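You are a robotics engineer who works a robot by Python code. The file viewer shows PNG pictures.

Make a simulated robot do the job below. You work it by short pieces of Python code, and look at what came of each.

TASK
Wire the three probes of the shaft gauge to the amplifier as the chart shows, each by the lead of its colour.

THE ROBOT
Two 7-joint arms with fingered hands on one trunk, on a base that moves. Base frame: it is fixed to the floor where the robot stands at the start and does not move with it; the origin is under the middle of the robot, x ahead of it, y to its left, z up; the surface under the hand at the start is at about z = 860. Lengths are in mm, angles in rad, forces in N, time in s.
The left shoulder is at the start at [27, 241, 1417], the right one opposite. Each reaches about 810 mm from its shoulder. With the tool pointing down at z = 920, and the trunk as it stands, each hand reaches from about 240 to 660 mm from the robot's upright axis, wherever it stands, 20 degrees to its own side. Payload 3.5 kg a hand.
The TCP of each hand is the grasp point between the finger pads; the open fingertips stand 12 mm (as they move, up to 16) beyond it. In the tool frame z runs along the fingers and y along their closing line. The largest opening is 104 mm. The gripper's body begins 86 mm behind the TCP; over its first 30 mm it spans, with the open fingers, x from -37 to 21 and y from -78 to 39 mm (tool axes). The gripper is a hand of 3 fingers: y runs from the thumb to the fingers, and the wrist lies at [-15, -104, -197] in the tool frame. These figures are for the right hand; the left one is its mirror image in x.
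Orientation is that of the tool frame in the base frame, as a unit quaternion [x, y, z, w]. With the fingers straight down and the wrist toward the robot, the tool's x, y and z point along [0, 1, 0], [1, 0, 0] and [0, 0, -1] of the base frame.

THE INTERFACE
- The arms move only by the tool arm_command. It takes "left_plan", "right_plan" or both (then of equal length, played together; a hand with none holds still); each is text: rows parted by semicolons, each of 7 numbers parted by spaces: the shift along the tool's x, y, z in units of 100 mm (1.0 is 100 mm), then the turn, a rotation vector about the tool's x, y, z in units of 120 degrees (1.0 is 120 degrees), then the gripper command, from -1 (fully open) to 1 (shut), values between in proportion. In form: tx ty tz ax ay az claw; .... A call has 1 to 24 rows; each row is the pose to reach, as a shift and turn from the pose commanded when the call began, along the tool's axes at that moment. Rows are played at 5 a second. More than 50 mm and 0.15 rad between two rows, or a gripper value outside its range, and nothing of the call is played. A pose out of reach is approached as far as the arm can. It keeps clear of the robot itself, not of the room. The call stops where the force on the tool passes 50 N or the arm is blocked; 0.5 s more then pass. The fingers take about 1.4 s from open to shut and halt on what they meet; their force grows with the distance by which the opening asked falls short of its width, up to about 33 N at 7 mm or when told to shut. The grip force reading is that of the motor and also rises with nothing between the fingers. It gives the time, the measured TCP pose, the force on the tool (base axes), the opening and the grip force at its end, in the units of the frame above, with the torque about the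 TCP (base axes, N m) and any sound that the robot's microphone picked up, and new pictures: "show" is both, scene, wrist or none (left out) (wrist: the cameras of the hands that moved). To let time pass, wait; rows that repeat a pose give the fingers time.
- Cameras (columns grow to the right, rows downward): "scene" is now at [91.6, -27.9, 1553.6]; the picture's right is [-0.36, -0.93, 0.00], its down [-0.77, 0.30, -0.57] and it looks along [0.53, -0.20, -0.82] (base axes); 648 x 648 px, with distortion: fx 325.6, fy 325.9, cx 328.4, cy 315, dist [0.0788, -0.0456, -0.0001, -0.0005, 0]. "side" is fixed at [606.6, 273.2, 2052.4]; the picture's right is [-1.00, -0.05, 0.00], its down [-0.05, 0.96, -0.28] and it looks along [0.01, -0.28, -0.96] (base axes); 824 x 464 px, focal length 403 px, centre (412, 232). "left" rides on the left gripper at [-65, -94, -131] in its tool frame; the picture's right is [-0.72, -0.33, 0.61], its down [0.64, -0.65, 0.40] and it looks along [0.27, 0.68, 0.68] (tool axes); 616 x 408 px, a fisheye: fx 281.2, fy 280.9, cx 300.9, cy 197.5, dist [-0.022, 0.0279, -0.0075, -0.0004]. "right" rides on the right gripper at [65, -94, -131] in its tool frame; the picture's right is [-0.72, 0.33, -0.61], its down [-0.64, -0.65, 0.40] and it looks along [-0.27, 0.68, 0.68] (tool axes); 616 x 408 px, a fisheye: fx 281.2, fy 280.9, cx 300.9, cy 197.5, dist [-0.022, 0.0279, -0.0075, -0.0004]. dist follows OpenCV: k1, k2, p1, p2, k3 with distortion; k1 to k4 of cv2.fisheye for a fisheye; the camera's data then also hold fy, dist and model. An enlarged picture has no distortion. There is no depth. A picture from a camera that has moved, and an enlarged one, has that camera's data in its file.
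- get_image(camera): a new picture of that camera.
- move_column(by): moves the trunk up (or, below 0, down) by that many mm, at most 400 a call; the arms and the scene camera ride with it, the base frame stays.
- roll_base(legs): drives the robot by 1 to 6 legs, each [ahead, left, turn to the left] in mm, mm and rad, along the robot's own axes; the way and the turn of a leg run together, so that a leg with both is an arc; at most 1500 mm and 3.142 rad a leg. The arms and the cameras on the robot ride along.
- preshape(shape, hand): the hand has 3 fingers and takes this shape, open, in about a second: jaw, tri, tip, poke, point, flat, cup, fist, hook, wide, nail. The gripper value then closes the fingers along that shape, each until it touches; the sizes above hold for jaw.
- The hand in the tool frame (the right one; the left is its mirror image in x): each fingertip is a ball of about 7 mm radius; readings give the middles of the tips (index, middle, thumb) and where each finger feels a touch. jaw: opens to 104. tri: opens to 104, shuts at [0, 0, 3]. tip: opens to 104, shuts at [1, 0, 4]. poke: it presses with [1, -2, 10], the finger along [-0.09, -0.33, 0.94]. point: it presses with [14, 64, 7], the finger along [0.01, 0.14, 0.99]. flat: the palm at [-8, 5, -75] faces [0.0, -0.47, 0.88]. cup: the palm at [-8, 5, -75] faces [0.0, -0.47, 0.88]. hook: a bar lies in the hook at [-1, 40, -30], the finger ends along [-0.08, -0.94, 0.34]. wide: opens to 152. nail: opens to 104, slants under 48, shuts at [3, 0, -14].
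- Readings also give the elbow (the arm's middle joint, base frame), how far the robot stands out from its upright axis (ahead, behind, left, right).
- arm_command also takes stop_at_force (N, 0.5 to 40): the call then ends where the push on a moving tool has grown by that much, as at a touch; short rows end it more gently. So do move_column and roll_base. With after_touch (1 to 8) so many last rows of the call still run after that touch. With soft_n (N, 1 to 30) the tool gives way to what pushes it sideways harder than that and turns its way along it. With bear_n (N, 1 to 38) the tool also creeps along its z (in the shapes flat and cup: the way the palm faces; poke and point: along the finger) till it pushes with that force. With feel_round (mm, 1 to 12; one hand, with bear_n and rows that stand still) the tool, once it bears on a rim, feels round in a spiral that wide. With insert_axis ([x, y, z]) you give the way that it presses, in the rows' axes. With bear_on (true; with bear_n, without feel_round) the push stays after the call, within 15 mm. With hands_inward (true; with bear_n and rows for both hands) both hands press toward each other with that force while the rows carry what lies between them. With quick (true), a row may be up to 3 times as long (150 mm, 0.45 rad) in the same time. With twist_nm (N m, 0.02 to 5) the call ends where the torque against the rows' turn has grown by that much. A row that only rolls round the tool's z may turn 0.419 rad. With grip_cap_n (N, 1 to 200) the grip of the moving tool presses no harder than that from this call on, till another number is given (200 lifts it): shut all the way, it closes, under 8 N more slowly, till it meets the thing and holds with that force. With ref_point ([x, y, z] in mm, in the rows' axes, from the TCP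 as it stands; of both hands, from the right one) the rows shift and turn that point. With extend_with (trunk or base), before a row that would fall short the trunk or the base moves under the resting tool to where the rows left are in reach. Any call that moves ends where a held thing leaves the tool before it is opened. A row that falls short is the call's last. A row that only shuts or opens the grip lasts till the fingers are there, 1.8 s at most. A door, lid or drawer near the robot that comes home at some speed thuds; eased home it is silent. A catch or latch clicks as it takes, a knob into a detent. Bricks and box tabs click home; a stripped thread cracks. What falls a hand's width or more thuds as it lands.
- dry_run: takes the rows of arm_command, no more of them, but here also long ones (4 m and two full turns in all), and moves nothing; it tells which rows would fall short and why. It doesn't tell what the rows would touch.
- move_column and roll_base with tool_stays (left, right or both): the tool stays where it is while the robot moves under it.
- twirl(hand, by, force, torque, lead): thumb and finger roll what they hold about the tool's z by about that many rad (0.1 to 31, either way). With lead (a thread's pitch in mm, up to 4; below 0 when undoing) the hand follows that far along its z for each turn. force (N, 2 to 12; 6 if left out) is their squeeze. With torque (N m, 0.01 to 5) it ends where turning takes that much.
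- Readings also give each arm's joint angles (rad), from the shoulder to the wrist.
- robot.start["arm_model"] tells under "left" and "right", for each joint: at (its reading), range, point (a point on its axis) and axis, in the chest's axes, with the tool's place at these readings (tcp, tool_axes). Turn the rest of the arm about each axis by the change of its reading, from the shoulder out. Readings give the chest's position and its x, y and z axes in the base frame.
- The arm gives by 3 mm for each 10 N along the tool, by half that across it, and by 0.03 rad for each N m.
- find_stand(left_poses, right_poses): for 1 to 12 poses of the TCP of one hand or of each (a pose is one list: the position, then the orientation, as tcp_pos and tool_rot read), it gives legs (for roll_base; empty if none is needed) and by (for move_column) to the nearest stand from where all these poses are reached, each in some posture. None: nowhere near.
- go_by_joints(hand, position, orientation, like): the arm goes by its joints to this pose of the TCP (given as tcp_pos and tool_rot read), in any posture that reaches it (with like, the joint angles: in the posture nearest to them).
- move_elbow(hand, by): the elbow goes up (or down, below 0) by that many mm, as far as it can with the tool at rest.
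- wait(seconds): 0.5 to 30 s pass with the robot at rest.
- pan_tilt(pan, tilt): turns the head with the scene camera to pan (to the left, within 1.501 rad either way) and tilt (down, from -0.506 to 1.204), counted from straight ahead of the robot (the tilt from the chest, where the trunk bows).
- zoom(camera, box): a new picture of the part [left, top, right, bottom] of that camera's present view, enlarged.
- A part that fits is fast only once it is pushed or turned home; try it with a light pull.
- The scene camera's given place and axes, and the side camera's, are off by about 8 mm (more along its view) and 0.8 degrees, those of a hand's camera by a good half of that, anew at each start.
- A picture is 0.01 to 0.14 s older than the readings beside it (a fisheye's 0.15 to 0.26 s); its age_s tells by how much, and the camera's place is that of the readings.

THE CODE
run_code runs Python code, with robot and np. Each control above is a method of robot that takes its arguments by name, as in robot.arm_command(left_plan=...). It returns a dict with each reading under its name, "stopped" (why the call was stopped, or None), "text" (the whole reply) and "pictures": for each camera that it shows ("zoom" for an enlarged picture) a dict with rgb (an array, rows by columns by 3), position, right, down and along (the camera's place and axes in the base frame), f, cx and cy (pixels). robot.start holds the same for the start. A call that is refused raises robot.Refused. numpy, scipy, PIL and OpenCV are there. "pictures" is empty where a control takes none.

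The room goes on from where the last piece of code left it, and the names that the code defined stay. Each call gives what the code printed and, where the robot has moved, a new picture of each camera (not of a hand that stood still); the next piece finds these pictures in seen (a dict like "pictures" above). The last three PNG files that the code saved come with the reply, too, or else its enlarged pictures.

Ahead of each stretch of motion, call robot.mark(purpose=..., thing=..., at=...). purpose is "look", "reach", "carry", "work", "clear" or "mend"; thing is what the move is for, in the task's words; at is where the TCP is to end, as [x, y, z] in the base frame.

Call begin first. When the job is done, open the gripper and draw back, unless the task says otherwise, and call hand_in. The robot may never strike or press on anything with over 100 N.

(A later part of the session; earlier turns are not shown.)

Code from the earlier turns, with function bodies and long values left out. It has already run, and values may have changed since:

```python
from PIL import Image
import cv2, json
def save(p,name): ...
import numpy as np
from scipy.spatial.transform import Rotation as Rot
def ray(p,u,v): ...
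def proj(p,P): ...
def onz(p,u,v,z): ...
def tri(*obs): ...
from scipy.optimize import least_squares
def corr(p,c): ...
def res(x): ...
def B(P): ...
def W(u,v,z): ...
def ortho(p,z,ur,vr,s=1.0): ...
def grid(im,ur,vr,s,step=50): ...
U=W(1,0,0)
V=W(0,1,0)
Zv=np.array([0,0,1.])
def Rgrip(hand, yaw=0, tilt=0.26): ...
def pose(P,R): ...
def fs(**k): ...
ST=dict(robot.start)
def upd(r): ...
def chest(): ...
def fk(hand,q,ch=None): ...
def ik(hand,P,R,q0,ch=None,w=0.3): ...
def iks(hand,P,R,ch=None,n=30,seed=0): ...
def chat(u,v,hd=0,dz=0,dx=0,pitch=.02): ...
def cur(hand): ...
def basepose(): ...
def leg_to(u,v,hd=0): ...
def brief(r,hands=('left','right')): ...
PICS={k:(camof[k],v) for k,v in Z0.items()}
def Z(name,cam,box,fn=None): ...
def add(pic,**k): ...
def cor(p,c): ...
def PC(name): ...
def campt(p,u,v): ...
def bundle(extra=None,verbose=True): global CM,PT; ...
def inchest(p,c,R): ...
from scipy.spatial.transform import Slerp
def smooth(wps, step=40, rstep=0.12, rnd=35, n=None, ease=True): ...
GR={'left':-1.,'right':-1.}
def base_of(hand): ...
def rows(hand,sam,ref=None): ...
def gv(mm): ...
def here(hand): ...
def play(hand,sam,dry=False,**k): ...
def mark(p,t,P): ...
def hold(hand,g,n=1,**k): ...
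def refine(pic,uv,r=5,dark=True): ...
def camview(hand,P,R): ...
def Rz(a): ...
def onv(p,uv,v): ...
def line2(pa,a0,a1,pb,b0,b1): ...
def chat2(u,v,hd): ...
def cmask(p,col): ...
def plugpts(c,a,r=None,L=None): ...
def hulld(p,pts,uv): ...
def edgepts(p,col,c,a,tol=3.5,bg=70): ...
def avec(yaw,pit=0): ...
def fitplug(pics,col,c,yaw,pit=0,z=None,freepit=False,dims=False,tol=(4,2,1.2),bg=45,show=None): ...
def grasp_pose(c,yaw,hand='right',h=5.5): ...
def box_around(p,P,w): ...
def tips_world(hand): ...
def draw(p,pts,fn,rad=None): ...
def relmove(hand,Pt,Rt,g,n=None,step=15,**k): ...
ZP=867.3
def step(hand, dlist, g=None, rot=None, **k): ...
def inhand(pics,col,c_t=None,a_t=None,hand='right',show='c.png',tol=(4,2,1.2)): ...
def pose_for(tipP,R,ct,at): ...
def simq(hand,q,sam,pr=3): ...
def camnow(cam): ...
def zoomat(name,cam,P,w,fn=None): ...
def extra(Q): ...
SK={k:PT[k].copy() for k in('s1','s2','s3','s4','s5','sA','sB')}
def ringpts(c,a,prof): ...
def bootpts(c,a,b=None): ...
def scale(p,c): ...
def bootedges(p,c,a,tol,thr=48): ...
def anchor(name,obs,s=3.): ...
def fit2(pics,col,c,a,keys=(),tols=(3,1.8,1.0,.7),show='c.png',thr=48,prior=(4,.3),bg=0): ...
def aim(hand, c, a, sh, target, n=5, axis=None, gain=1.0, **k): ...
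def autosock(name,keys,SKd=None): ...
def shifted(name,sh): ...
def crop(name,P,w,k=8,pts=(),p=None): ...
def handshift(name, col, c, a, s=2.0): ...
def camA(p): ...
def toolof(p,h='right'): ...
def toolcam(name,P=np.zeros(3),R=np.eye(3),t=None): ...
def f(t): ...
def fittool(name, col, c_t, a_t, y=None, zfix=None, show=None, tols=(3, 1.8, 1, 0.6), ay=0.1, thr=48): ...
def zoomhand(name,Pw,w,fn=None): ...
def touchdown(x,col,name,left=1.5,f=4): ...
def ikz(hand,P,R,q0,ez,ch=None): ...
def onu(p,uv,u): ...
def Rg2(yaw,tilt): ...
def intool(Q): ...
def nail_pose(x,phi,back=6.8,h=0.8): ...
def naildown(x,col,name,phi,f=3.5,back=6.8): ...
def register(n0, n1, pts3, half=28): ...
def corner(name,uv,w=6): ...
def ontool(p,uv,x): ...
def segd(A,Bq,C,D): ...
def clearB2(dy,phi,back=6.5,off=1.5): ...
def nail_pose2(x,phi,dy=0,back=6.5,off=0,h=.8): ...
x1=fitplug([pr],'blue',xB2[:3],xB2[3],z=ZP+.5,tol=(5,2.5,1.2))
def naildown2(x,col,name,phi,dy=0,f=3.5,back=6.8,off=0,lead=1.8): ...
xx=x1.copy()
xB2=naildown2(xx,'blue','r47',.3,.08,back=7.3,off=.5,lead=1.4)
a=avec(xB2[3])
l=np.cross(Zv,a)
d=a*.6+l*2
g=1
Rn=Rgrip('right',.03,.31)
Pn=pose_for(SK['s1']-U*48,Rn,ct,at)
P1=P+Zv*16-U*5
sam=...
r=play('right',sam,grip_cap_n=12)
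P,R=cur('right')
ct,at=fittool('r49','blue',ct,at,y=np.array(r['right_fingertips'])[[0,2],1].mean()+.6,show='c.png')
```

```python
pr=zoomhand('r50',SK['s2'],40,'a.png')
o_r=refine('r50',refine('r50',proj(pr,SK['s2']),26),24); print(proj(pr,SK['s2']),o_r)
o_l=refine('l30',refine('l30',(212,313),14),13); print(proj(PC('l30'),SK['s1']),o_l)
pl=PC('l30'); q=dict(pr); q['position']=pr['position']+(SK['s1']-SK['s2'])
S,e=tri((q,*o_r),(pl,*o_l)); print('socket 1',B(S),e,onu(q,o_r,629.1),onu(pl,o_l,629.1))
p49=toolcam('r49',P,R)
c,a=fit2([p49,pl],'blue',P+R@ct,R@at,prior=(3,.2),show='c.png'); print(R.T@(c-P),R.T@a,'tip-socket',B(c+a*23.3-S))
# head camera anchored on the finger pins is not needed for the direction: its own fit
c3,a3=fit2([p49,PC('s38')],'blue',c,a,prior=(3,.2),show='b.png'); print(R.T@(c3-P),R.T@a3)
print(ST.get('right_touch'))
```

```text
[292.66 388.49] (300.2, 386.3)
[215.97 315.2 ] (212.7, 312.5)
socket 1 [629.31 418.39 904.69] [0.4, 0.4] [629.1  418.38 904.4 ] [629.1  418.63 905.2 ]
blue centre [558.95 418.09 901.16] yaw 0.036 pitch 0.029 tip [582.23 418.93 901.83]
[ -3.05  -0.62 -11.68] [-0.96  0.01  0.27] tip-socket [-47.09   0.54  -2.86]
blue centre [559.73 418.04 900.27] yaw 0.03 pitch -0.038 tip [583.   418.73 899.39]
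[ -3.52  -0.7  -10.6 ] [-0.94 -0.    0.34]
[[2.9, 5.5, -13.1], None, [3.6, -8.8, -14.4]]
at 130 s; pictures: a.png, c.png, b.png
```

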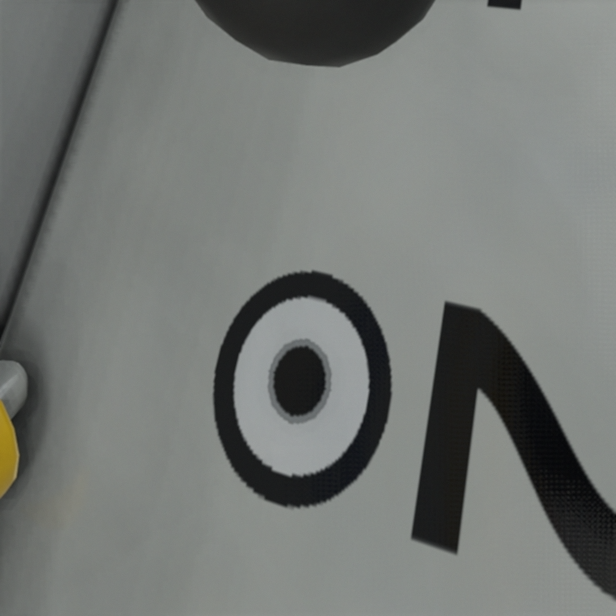

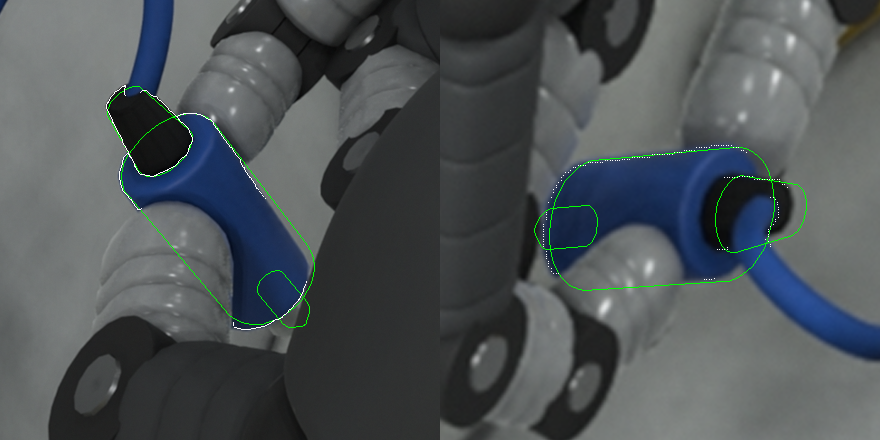

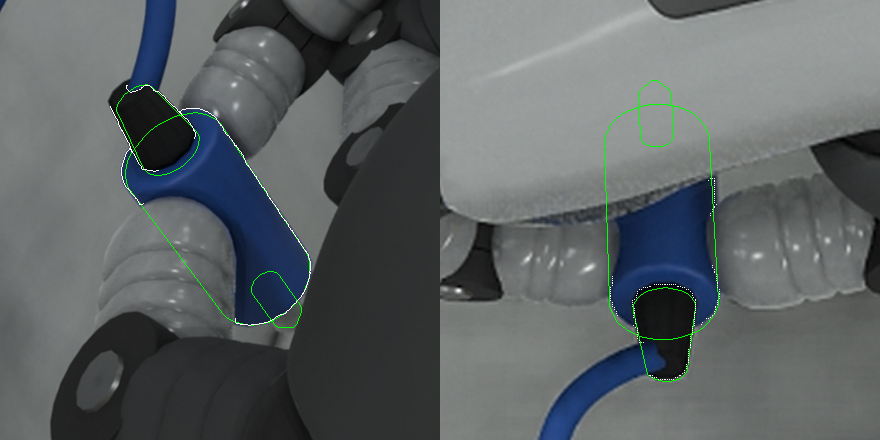

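```python
def fit3(pics,col,c,a,tols=(4,2.5,1.5,1.0,.7),show='c.png',thr=48,soff=3.):
    n=len(pics); x=np.r_[c,np.arctan2(a@V,a@U),np.arcsin(a[2]),np.zeros(2*(n-1))]; x0=x.copy()
    def cams(y): return [pics[0]]+[dict(p,position=p['position']+y[5+2*i]*np.array(p['right'])+y[6+2*i]*np.array(p['down'])) for i,p in enumerate(pics[1:])]
    for tl in tols:
        E=[(edgepts(p,col,x[:3],avec(x[3],x[4]),tl,0)[0],bootedges(p,x[:3],avec(x[3],x[4]),tl,thr),scale(p,x[:3])) for p in cams(x)]
        def f(y):
            c,a=y[:3],avec(y[3],y[4]); pb,pt=plugpts(c,a),bootpts(c,a); r=[]
            for p,(e1,e2,sc) in zip(cams(y),E):
                for pts,e in((pb,e1),(pt,e2)):
                    if len(e):
                        d=hulld(p,pts,e)[0]/sc; k=tl/4
                        r+=list(np.where(d<0,-k*np.sqrt(np.log1p((d/k)**2)),k*np.sqrt(2*(np.sqrt(1+(d/k)**2)-1)))/.25*np.sqrt(3/max(sc,1.5))*.5)
            return np.r_[r,(y[:3]-x0[:3])/8,(y[3:5]-x0[3:5])/.3,y[5:]/soff]
        x=least_squares(f,x,x_scale=[1,1,1,.05,.05]+[1]*(2*n-2)).x
    c,a=x[:3],avec(x[3],x[4]); ims=[]; cs=cams(x)
    for p in cs:
        sc=scale(p,c); cx,cy=proj(p,c); k=220/(30*sc); M=np.array([[k,0,220-cx*k],[0,k,220-cy*k]])
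        im=cv2.warpAffine(np.asarray(p['rgb']).astype(np.uint8),M,(440,440),flags=cv2.INTER_CUBIC); tr=lambda q:(np.atleast_2d(q)*k+M[:,2]).round().astype(np.int32)
        for pts in(plugpts(c,a),bootpts(c,a)): cv2.polylines(im,[tr(hulld(p,pts,np.zeros((1,2)))[1])],True,(0,255,0),1)
        ims.append(im)
    if show: Image.fromarray(np.hstack(ims)).save(show)
    print(col,'centre',B(c),'yaw',round(x[3],3),'pitch',round(x[4],3),'tip',B(c+a*23.3),'offsets',x[5:]); return c,a,cs
c,a,cs=fit3([p49,pl,PC('s38')],'blue',P+R@ct,R@at)
print(R.T@(c-P),R.T@a)
tip=c+a*23.3
for nm,p,o,sk in(('right',cs[0],o_r,SK['s1']-SK['s2']),('left',cs[1],o_l,0*U)):
    pp=pr if nm=='right' else p
    print(nm,'socket on u=629.1',onu(pp,o,629.1)+B(sk))
```

```text
blue centre [557.88 416.79 901.45] yaw 0.014 pitch -0.015 tip [581.17 417.11 901.09] offsets [ 2.64 -1.46  1.04  1.64]
[ -2.08  -1.88 -12.3 ] [-0.95 -0.02  0.32]
right socket on u=629.1 [628.86 418.32 904.53]
left socket on u=629.1 [629.1  415.48 903.85]
at 130 s; pictures: c.png
```

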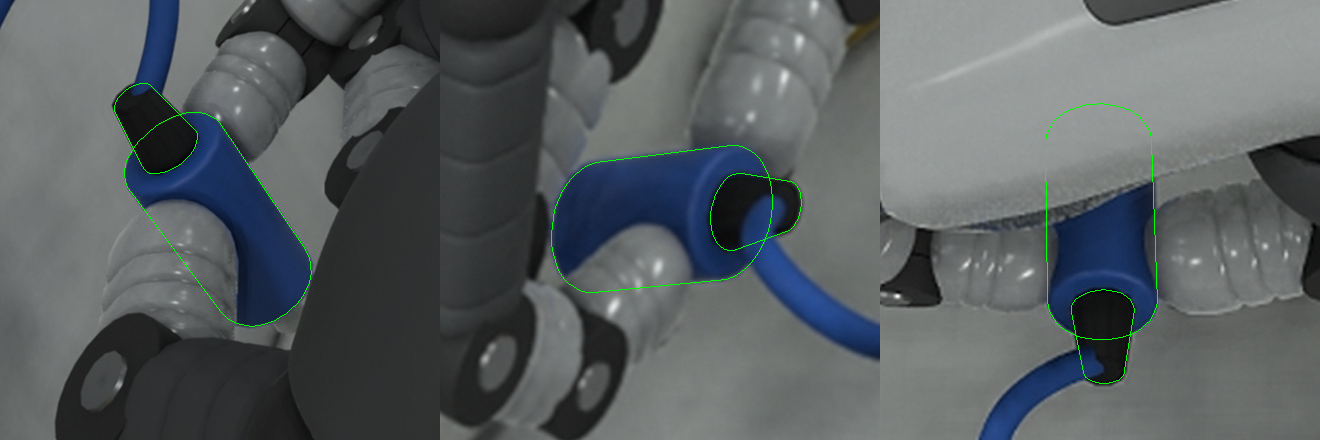

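```python
Z('r51','right',[245,195,365,315]); zoomat('l31','left',SK['s1']-U*25-V*20,28,'b.png'); zoomat('s39','scene',SK['s1']-U*25-V*30,40)
for k in('r49','r50','r51','l30','l31','s38','s39'): print(k,PICS[k][1].get('age_s'),B(PICS[k][1]['position']))
print(B(P+R@np.array([65,-94,-131.])))
o_l=refine('l31',refine('l31',proj(PC('l31'),SK['s1']),16),13); print(o_l)
c,a,cs=fit3([toolcam('r51',P,R),PC('l31'),PC('s39')],'blue',c,a)
print(R.T@(c-P),R.T@a)
S,e=tri((q,*o_r),(cs[1],*o_l)); print('socket 1',B(S),e,'tip-socket',B(c+a*23.3-S))
```

```text
r49 0.217 [459.82 323.05 995.5 ]
r50 0.218 [459.82 323.05 995.5 ]
r51 0.218 [459.82 323.05 995.5 ]
l30 0.175 [ -20.18  815.31 1248.8 ]
l31 0.175 [ -20.18  815.31 1248.8 ]
s38 0.076 [ 160.31  429.87 1456.8 ]
s39 0.076 [ 160.31  429.87 1456.8 ]
[460.92 321.5  994.14]
(212.7, 312.5)
blue centre [557.83 416.74 901.51] yaw 0.014 pitch -0.016 tip [581.12 417.07 901.14] offsets [ 2.69 -1.59  1.1   1.66]
[ -2.04  -1.94 -12.38] [-0.95 -0.02  0.32]
socket 1 [625.59 417.61 906.01] [0.2, 0.2] tip-socket [-44.47  -0.54  -4.87]
at 130 s; pictures: b.png, c.png
```

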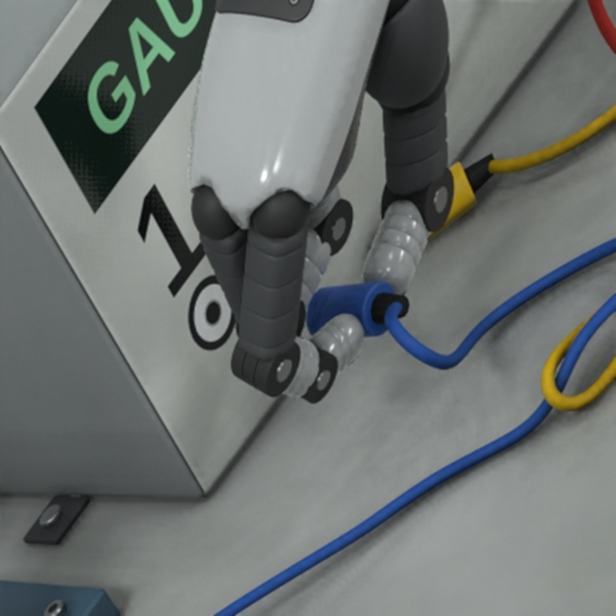

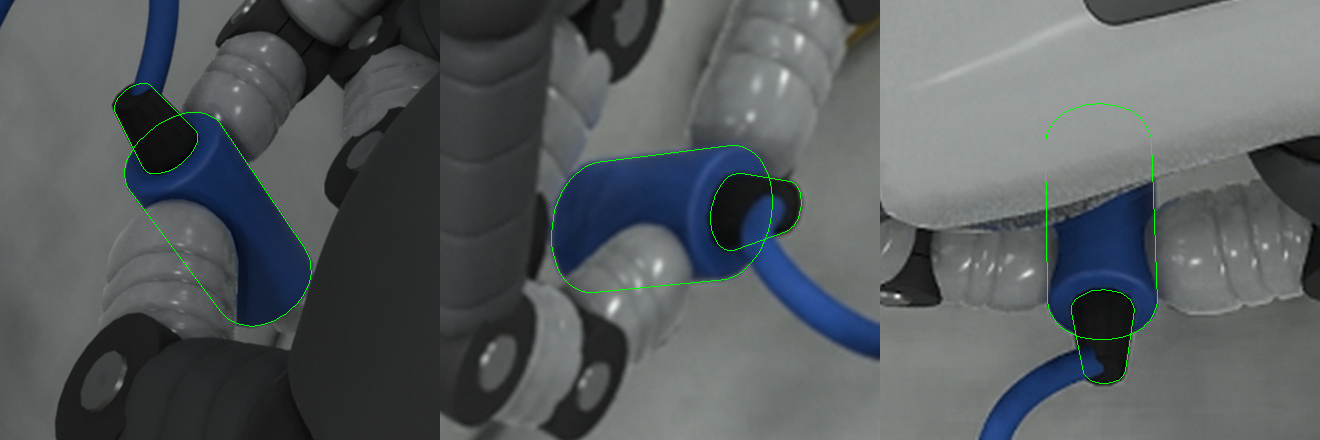

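```python
p34=PC('s34'); o34=autosock('s34',['s1','s2','s3']); print(o34)
S34=onu(p34,o34['s1'],629.1)
k34=onu(p34,corner('s34',(281,145),3),629.1); k39=corner('s39',(142,100),5); print(S34,k34,k39)
qh=dict(cs[2]); qh['position']=cs[2]['position']+W(*(S34-k34))
for nm,obs in(('right+head',[(q,*o_r),(qh,*k39)]),('left+head',[(cs[1],*o_l),(qh,*k39)]),('all',[(q,*o_r),(cs[1],*o_l),(qh,*k39)])):
    S,e=tri(*obs); print(nm,B(S),e,'tip-socket',B(c+a*23.3-S))
```

```text
{'s1': (303.0, 191.0), 's2': (367.2, 191.9), 's3': (431.6, 192.9)}
[629.1  418.58 904.52] [629.1  438.69 961.74] [140.78 100.66]
right+head [623.97 417.18 907.18] [0.0, 0.0] tip-socket [-42.85  -0.12  -6.04]
left+head [625.86 417.24 905.46] [0.1, 0.1] tip-socket [-44.74  -0.17  -4.31]
all [625.46 417.45 905.97] [0.4, 0.2, 0.4] tip-socket [-44.34  -0.39  -4.83]
at 130 s; pictures: none, as the robot has not moved
```

```python
S1=S.copy()
r=aim('right',c,a,np.zeros(3),S1-U*5-Zv*.3,n=5,axis=avec(0,0.02),stop_at_force=4)
P0,R0=P,R; P,R=cur('right'); print(ST['right_fingertips'])
Z('r52','right',[245,195,365,315]); zoomat('l32','left',SK['s1']-U*25-V*20,28,'b.png'); zoomat('s40','scene',SK['s1']-U*25-V*30,40,'a.png'); pr=zoomhand('r53',SK['s2'],40)
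c,a,cs=fit3([toolcam('r52',P,R),PC('l32'),PC('s40')],'blue',P+R@R0.T@(c-P0),R@R0.T@a)
print(R.T@(c-P),R.T@a)
o_r=refine('r53',refine('r53',proj(pr,SK['s2']),28),26); print(proj(pr,SK['s2']),o_r); q=dict(pr); q['position']=pr['position']+(SK['s1']-SK['s2'])
pts=[onu(PC('l31'),(37,105),629.1),onu(PC('l31'),(203,493),629.1),onu(PC('l31'),(95,210),629.1)]; pts=[W(*p_) for p_ in pts]
print(register('l31','l32',pts))
```

```text
t 131.9 stopped None
right uvz [599.64 422.05 891.7 ] F [-1.15  0.34 -0.4 ] T [-0.02  0.01  0.  ] open 8.5 gf 5.8 q [-0.059, 0.941, -0.117, 1.895, 0.979, -0.834, -0.658] elb [ 395.   82. 1109.]
 err [ 0.27  2.61 -1.16] rot 0.005
  > right joints allow a turn about the tool's z of: [1.396, -3.665]
[[2.3, 11.1, -13.5], [-8.1, -3.0, -58.1], [2.9, -14.0, -14.8]]
blue centre [597.46 420.11 904.03] yaw -0.002 pitch 0.016 tip [620.76 420.06 904.41] offsets [ 1.91  0.19 -0.43  1.78]
[ -2.02  -1.93 -12.36] [-0.95 -0.02  0.32]
[314.58 293.34] (317.4, 278.7)
[(0, 0, 0.99), (0, 0, 0.99), (-8, -14, 0.63)]
at 132 s; pictures: scene, right, side, b.png, a.png, c.png
```

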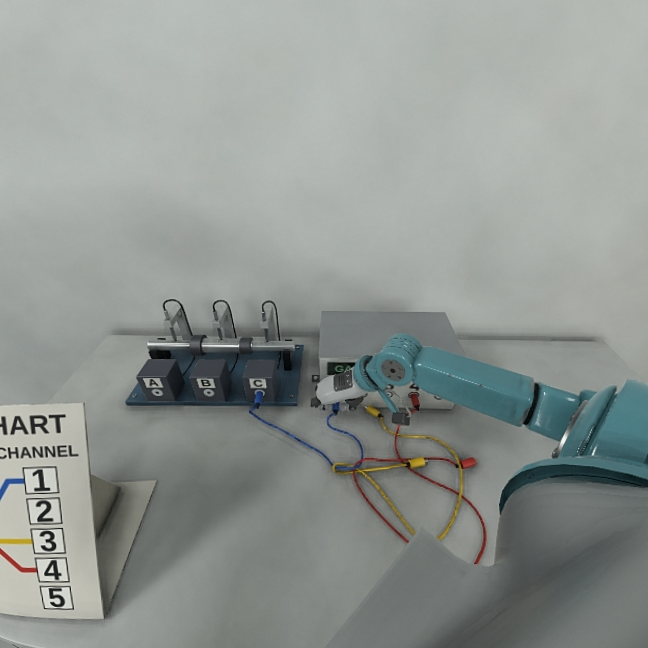

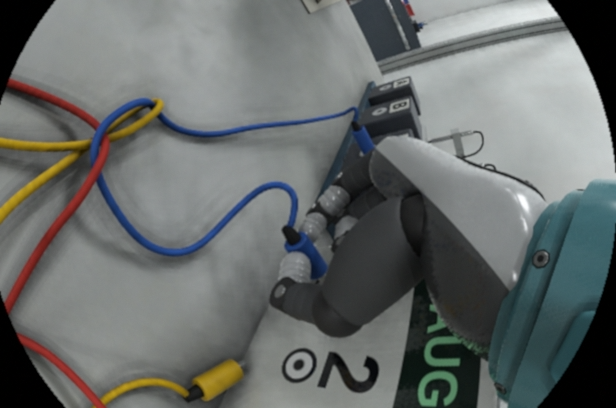

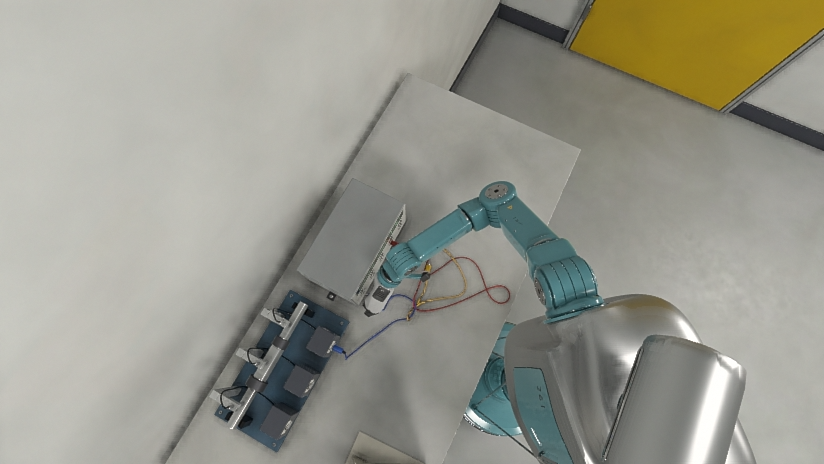

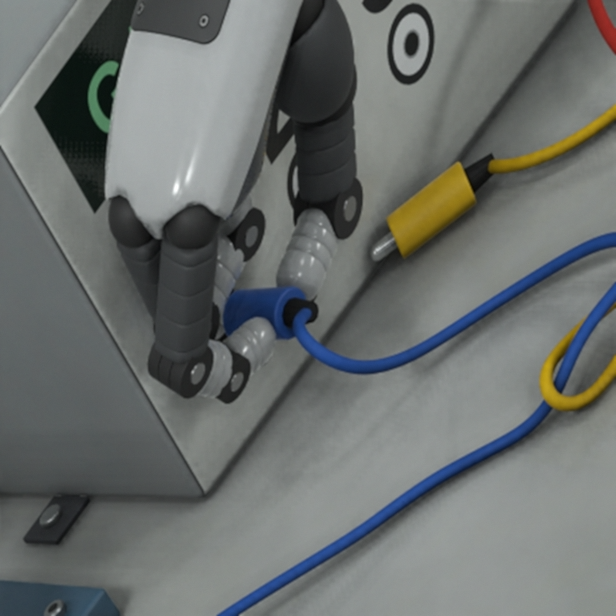

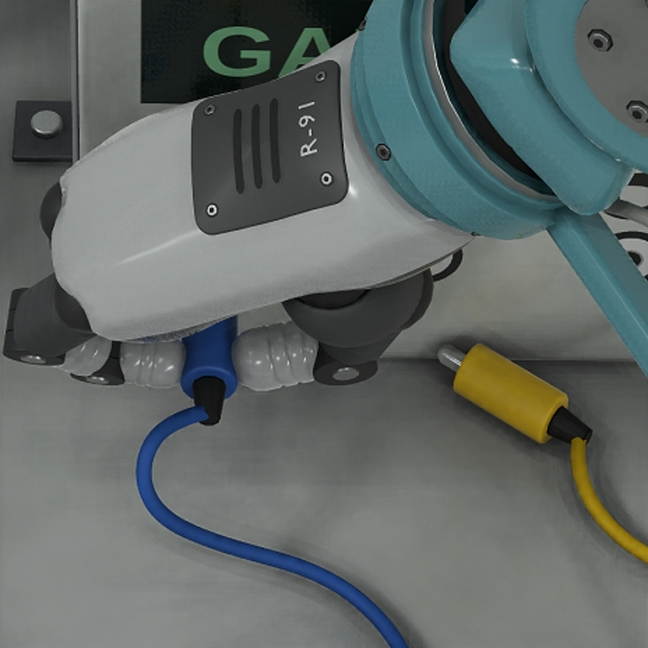

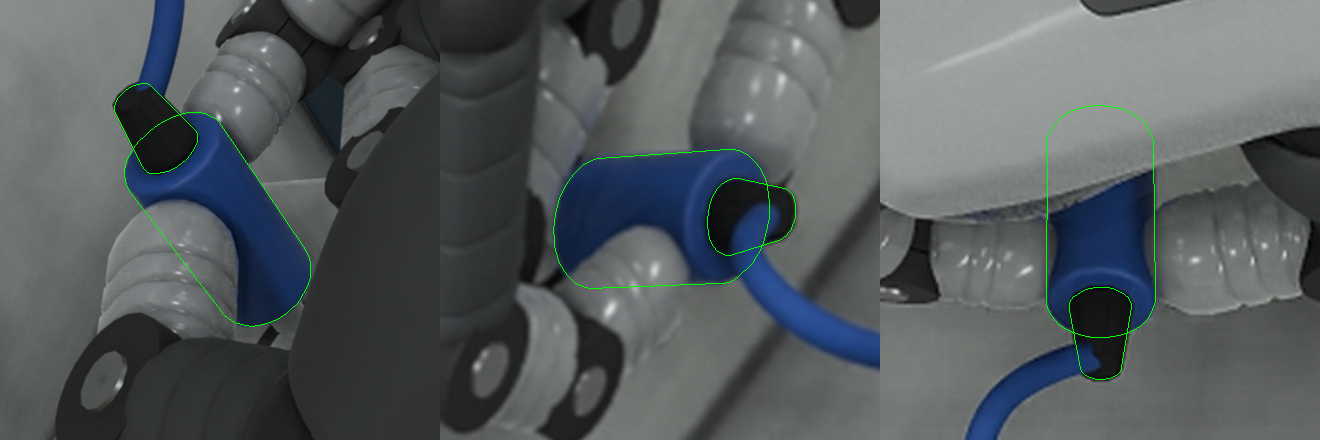

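```python
k40=corner('s40',(141,102),5); print(k40)
qh=dict(cs[2]); qh['position']=cs[2]['position']+W(*(S34-k34))
ol2=proj(PC('l32'),W(*onu(PC('l31'),o_l,629.1)))
for nm,obs in(('right+left',[(q,*o_r),(cs[1],*ol2)]),('right+head',[(q,*o_r),(qh,*k40)]),('left+head',[(cs[1],*ol2),(qh,*k40)]),('all',[(q,*o_r),(cs[1],*ol2),(qh,*k40)])):
    S,e=tri(*obs); print(nm,B(S),e,'tip-socket',B(c+a*23.3-S))
```

```text
[140.19 102.74]
right+left [626.64 418.59 904.82] [0.2, 0.2] tip-socket [-5.88  1.47 -0.41]
right+head [625.61 418.51 905.53] [0.2, 0.2] tip-socket [-4.86  1.55 -1.12]
left+head [626.22 418.71 904.79] [0.1, 0.1] tip-socket [-5.46  1.36 -0.38]
all [626.37 418.64 904.85] [0.3, 0.1, 0.2] tip-socket [-5.61  1.42 -0.44]
at 132 s; pictures: none, as the robot has not moved
```

```python
mark('work','second blue plug into channel 1',P+U*15)
r=step('right',[U*k+(-V*1.45+Zv*.5)*min(1,k/2.5) for k in(1,2.5,4,5.5,7,8.5,10,11.5,13)],stop_at_force=3.5)
def look1(i,col,sock,w=(28,40)):
    global P,R,c,a,cs
    P0,R0=P,R; P,R=cur('right'); print(ST['right_fingertips'],ST.get('right_touch'))
    Z('r%d'%i,'right',[245,195,365,315]); zoomat('l%d'%i,'left',sock-U*25-V*20,w[0],'b.png'); zoomat('s%d'%i,'scene',sock-U*25-V*30,w[1],'a.png')
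    c,a,cs=fit3([toolcam('r%d'%i,P,R),PC('l%d'%i),PC('s%d'%i)],col,P+R@R0.T@(c-P0),R@R0.T@a); print('in tool',R.T@(c-P),R.T@a)
look1(60,'blue',SK['s1'])
qh=dict(cs[2]); qh['position']=cs[2]['position']+W(*(S34-k34)); k_=corner('s60',(141,102),5)
S,e=tri((cs[1],*proj(PC('l60'),W(*onu(PC('l31'),o_l,629.1)))),(qh,*k_)); print(B(S),e,'tip-socket',B(c+a*23.3-S))
```

```text
t 134.3 stopped stopped in row 9 (right hand): the force on the tool changed by as much as was asked; the commanded pose now lies on the row's line, as far along as the tool got
right uvz [608.06 418.93 892.6 ] F [0.5  0.34 0.  ] T [ 0.01  0.03 -0.01] open 8.4 gf 10.5 q [-0.04, 0.949, -0.12, 1.866, 1.011, -0.829, -0.686] elb [ 400.   82. 1109.]
 err [-4.58 -1.68  0.4 ] rot 0.0
  > right joints allow a turn about the tool's z of: [1.396, -3.665]
  > stopped in row 9 (right hand): the force on the tool changed by as much as was asked; the commanded pose now lies on the row's line, as far along as the tool got
[[5.1, 10.7, -13.1], [-8.1, -3.0, -58.1], [2.9, -14.0, -14.8]] [[3.3, 4.5, -11.0], None, [2.6, -8.8, -14.2]]
blue centre [605.11 417.23 905.02] yaw 0.043 pitch 0.023 tip [628.38 418.23 905.56] offsets [ 2.36 -0.58  0.13  1.65]
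in tool [ -1.33  -1.67 -12.7 ] [-0.95  0.03  0.31]
[626.56 417.83 904.84] [0.0, 0.0] tip-socket [1.82 0.39 0.72]
at 134 s; pictures: scene, right, side, b.png, a.png, c.png
```

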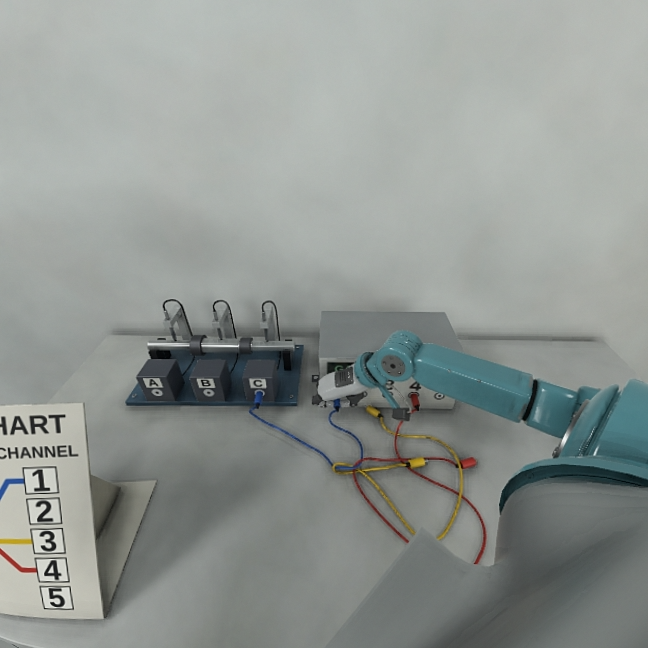

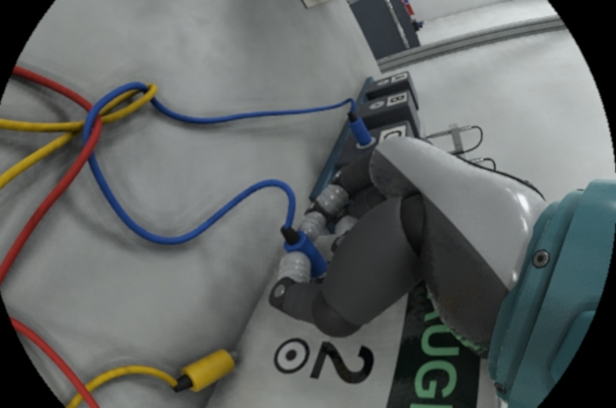

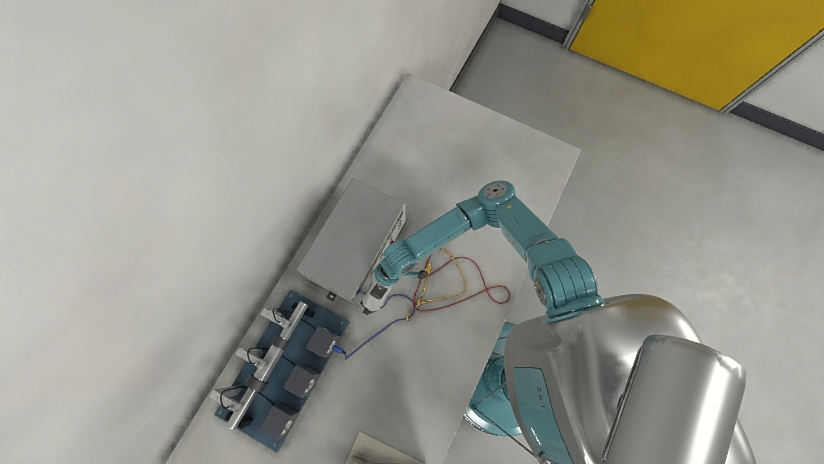

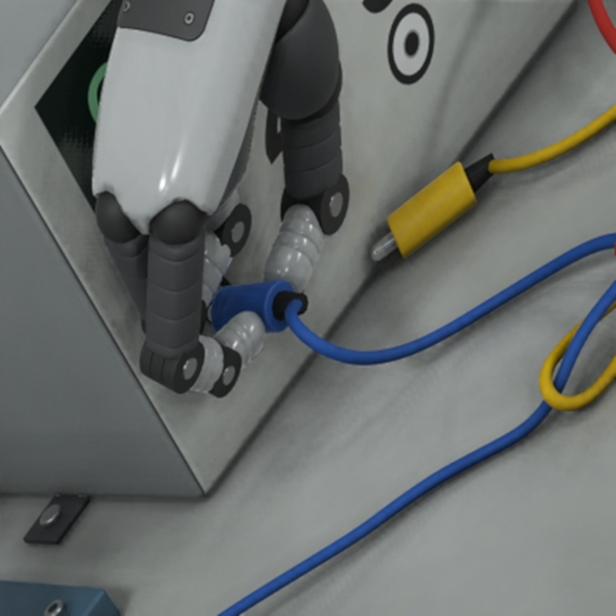

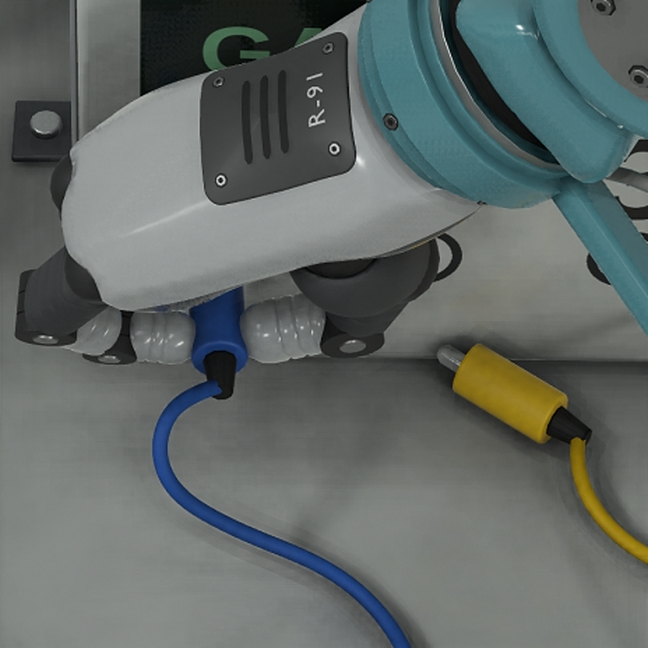

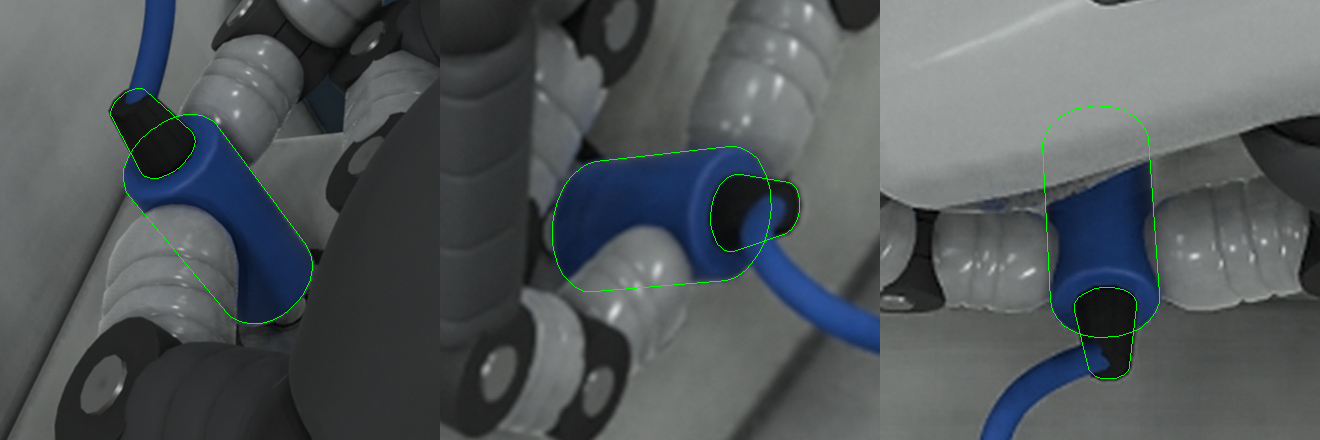

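```python
r=step('right',[U*.7,U*1.4,U*2],g=1,grip_cap_n=25); print(r['right_fingertips'],r.get('right_touch'))
if r['right_grasp_force']>18:
    r=step('right',[U*k-V*k*.08 for k in np.arange(1.5,19.6,1.5)],stop_at_force=20)
look1(61,'blue',SK['s1'])
qh=dict(cs[2]); qh['position']=cs[2]['position']+W(*(S34-k34)); k_=corner('s61',(141,102),5)
S,e=tri((cs[1],*proj(PC('l61'),W(*onu(PC('l31'),o_l,629.1)))),(qh,*k_)); print(B(S),e,'tip-socket',B(c+a*23.3-S))
```

```text
t 135.4 stopped None
right uvz [609.19 419.34 894.3 ] F [ 0.44 -2.11 -0.1 ] T [-0.01  0.   -0.04] open 7.9 gf 12.8 q [-0.037, 0.949, -0.12, 1.862, 1.012, -0.831, -0.688] elb [ 400.   86. 1109.]
 err [-0.87  0.42  1.7 ] rot 0.003
  > right joints allow a turn about the tool's z of: [1.396, -3.665]
[[6.0, 10.7, -14.1], [-8.5, -3.3, -58.9], [3.8, -14.4, -15.0]] [[6.7, 6.7, -11.9], None, [4.1, -9.0, -13.9]]
[[6.0, 10.7, -14.1], [-8.5, -3.3, -58.9], [3.8, -14.4, -15.0]] [[6.7, 6.7, -11.9], None, [4.1, -9.0, -13.9]]
blue centre [605.53 417.86 906.19] yaw 0.035 pitch 0.013 tip [628.82 418.68 906.5 ] offsets [ 1.72 -1.42  1.06  0.88]
in tool [ -0.51  -1.43 -12.44] [-0.95  0.02  0.32]
[627.07 417.54 905.53] [0.1, 0.1] tip-socket [1.75 1.14 0.96]
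at 136 s; pictures: scene, side, b.png, a.png, c.png
```

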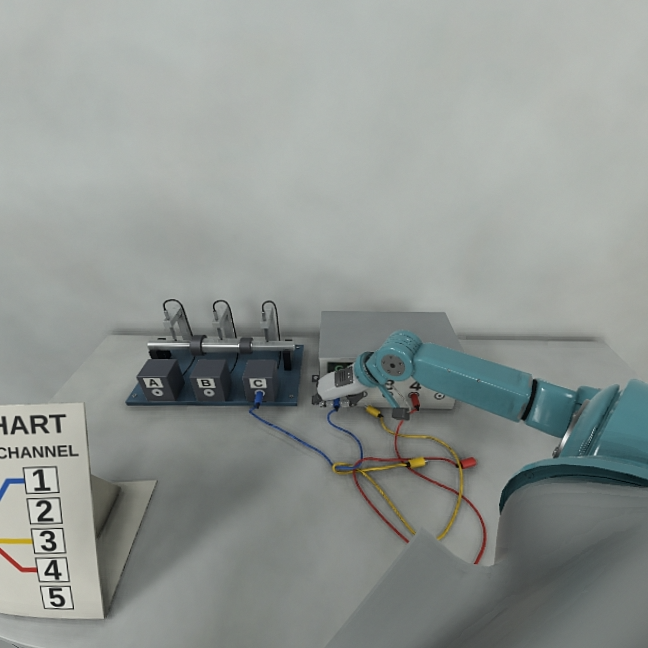

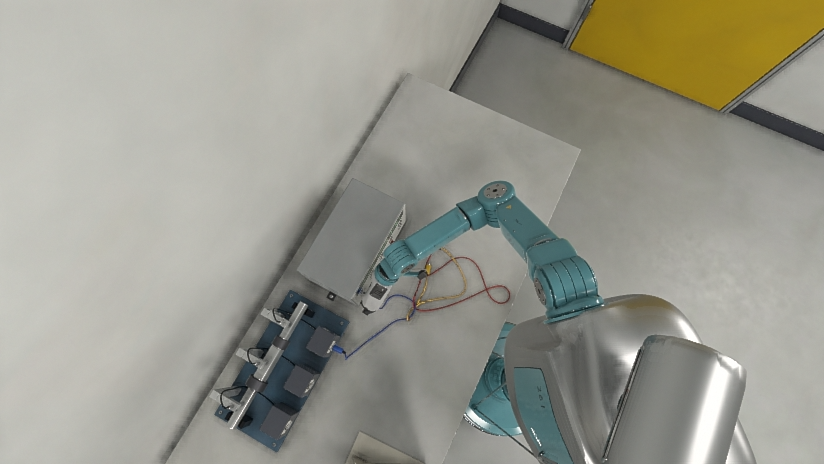

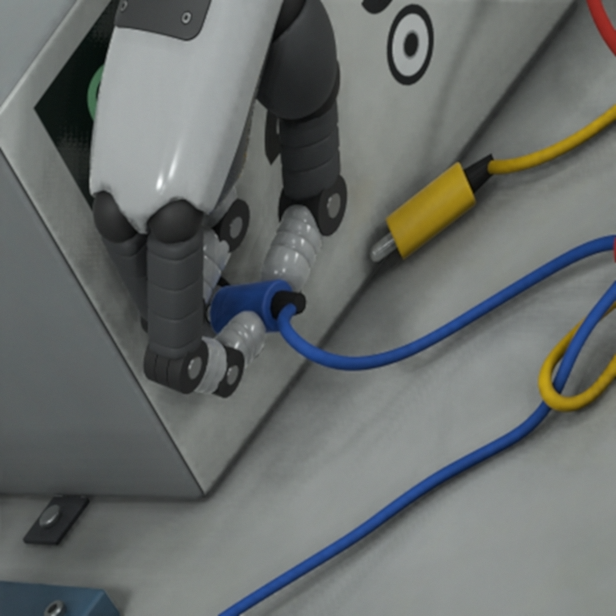

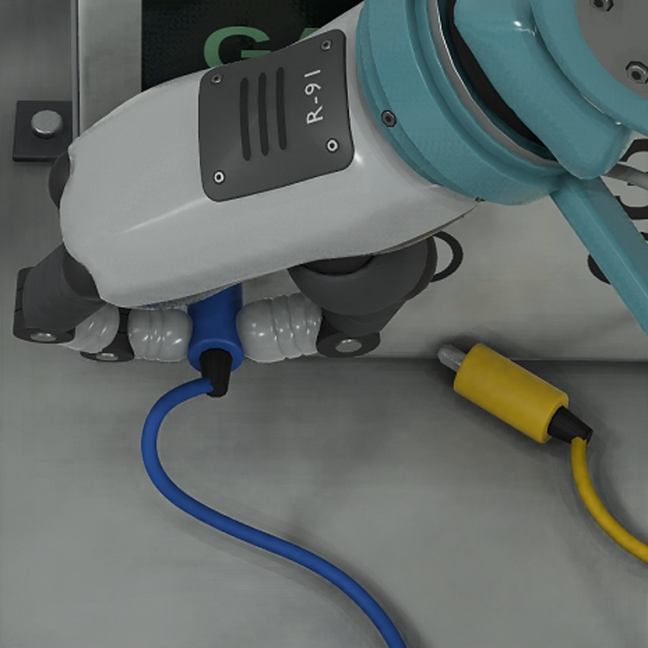

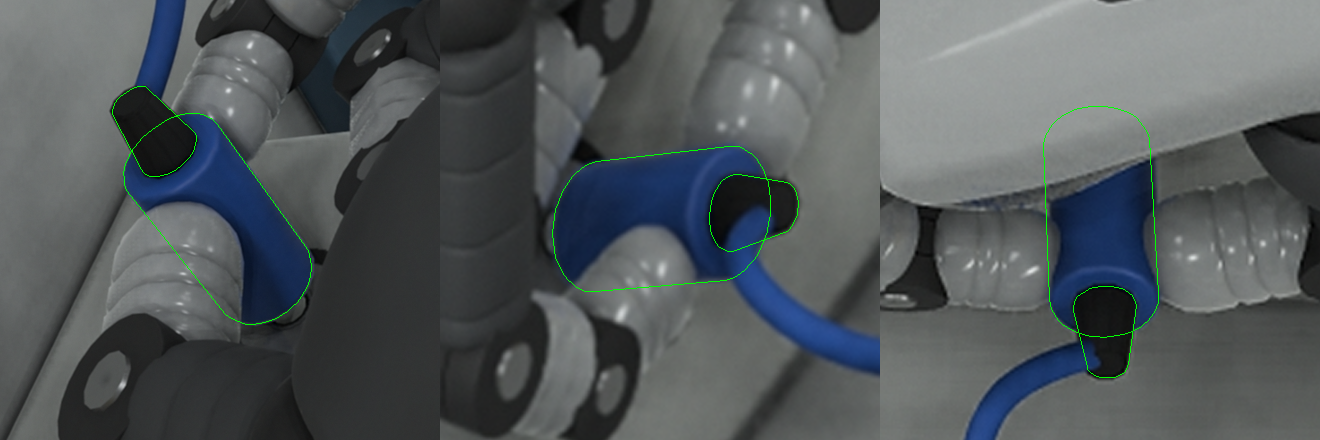

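```python
r=step('right',[U*k-V*min(k*.3,.8+k*.06)-Zv*min(k*.15,.6) for k in np.arange(1.5,19.6,1.5)],stop_at_force=20)
look1(62,'blue',SK['s1'])
qh=dict(cs[2]); qh['position']=cs[2]['position']+W(*(S34-k34)); k_=corner('s62',(141,102),5)
S,e=tri((cs[1],*proj(PC('l62'),W(*onu(PC('l31'),o_l,629.1)))),(qh,*k_)); print(B(S),e,'tip-socket',B(c+a*23.3-S))
```

```text
t 138.6 stopped None
right uvz [618.02 420.05 893.1 ] F [-20.13   3.39   0.9 ] T [-0.05 -0.2   0.09] open 9.2 gf 25.1 q [0.01, 0.951, -0.145, 1.803, 1.068, -0.831, -0.745] elb [ 407.   90. 1110.]
 err [-10.67   2.68  -0.6 ] rot 0.01
  > right joints allow a turn about the tool's z of: [1.396, -3.491]
  > heard: snap
[[4.1, 9.6, -14.5], [-8.5, -3.3, -58.9], [5.3, -12.0, -15.4]] [[1.4, 6.0, -11.4], None, [4.8, -8.1, -16.0]]
blue centre [612.41 418.71 906.13] yaw -0.002 pitch 0.019 tip [635.7  418.66 906.56] offsets [ 0.43 -0.54 -0.18  0.78]
in tool [  1.07  -1.22 -14.16] [-0.95 -0.02  0.31]
[626.83 418.78 905.73] [0.6, 0.6] tip-socket [ 8.88 -0.11  0.83]
at 139 s; pictures: scene, right, side, b.png, a.png, c.png
```

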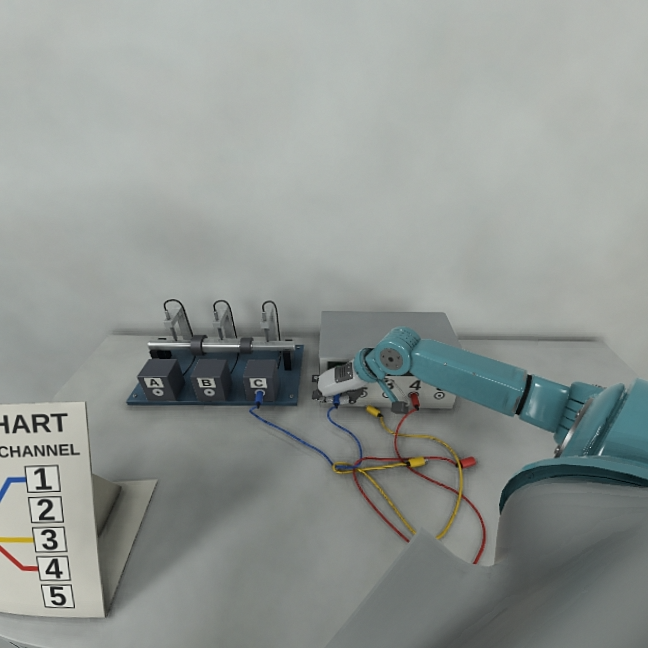

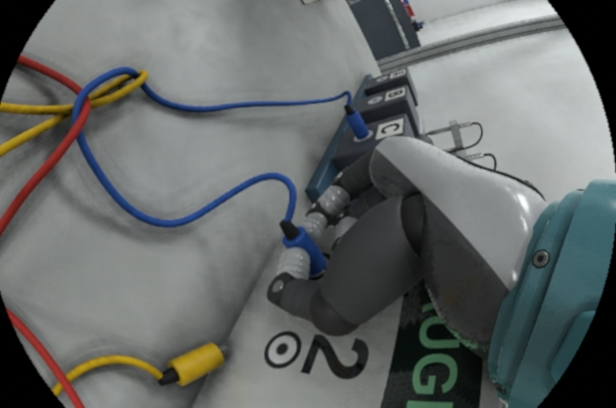

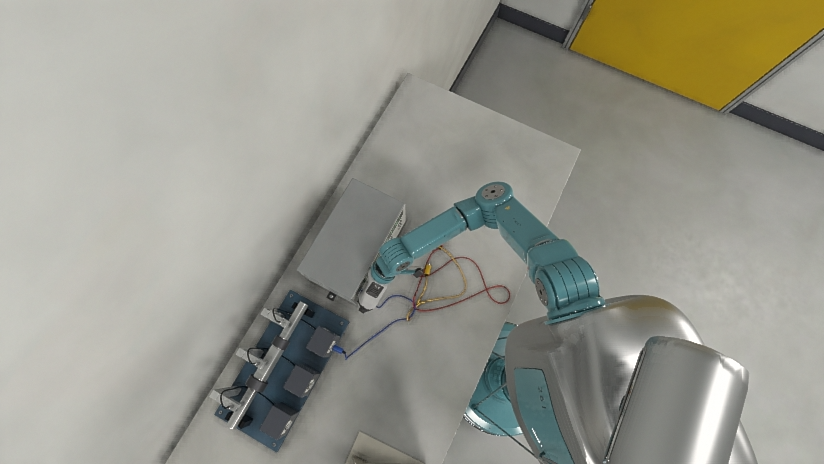

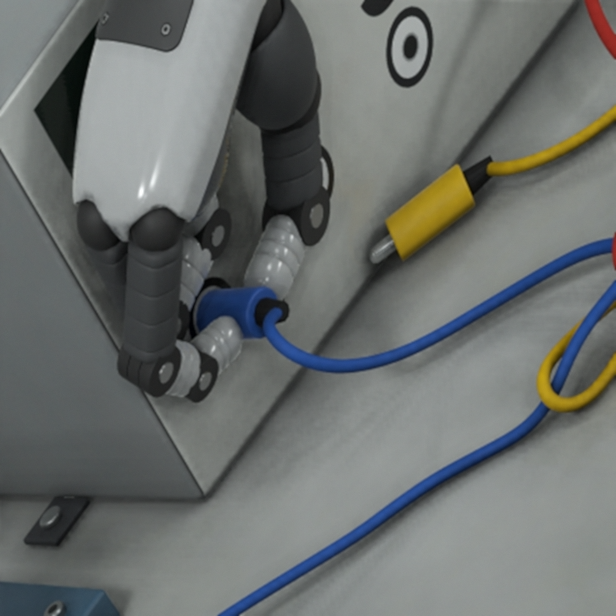

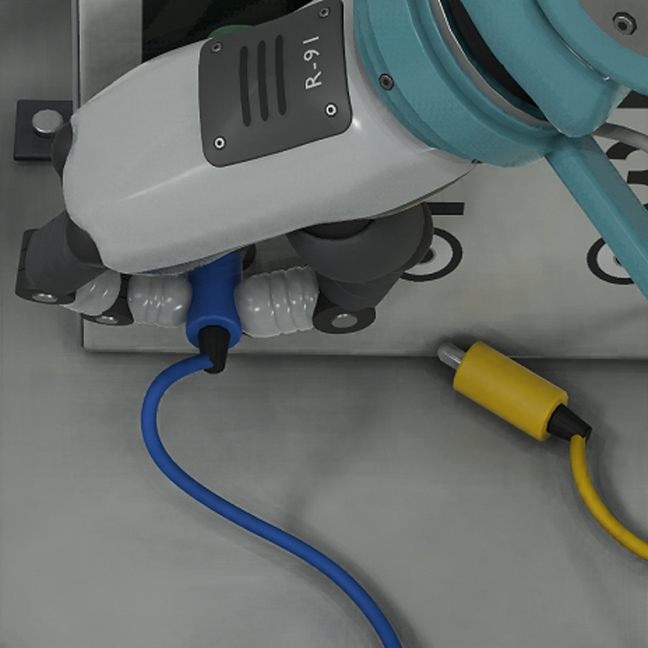

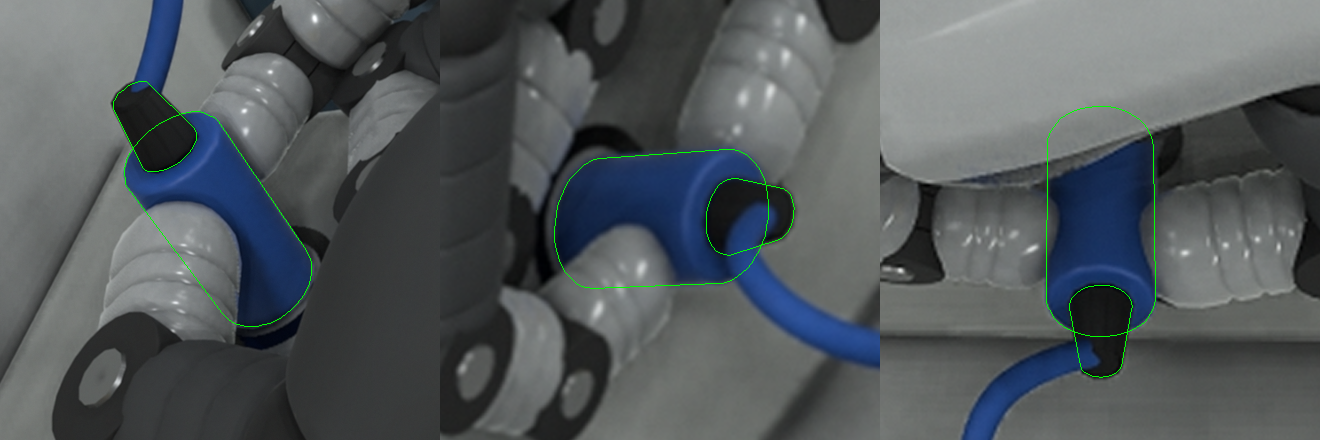

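```python
r=step('right',[-U*k+V*k*.05 for k in(4,8,11.5,13.5,15,15,15)])
look1(63,'blue',SK['s1'])
qh=dict(cs[2]); qh['position']=cs[2]['position']+W(*(S34-k34)); k_=corner('s63',(141,102),5)
S,e=tri((cs[1],*proj(PC('l63'),W(*onu(PC('l31'),o_l,629.1)))),(qh,*k_)); print(B(S),e,'tip-socket',B(c+a*23.3-S))
zoomat('s64','scene',W(480,290,867),85,'a.png'); Z('d17','side',[370,215,520,345],'b.png')
```

```text
t 140.1 stopped None
right uvz [616.44 419.65 893.3 ] F [ 4.73  3.1  -0.5 ] T [ 0.02  0.07 -0.03] open 7.3 gf 25.8 q [-0.021, 0.955, -0.127, 1.84, 1.033, -0.824, -0.709] elb [ 402.   86. 1112.]
 err [13.42 -1.16  0.2 ] rot 0.011
  > right joints allow a turn about the tool's z of: [1.396, -3.665]
[[3.2, 11.0, -13.4], [-8.5, -3.3, -58.9], [3.5, -13.0, -16.7]] [[2.4, 6.8, -11.0], None, [2.7, -7.6, -13.3]]
blue centre [612.69 419.17 905.67] yaw 0.029 pitch 0.009 tip [635.98 419.83 905.88] offsets [ 0.24  1.92 -1.1   1.01]
in tool [ -0.61  -0.4  -12.92] [-0.94  0.01  0.33]
[628.79 419.46 903.78] [0.2, 0.2] tip-socket [7.19 0.38 2.1 ]
at 140 s; pictures: scene, side, c.png, a.png, b.png
```

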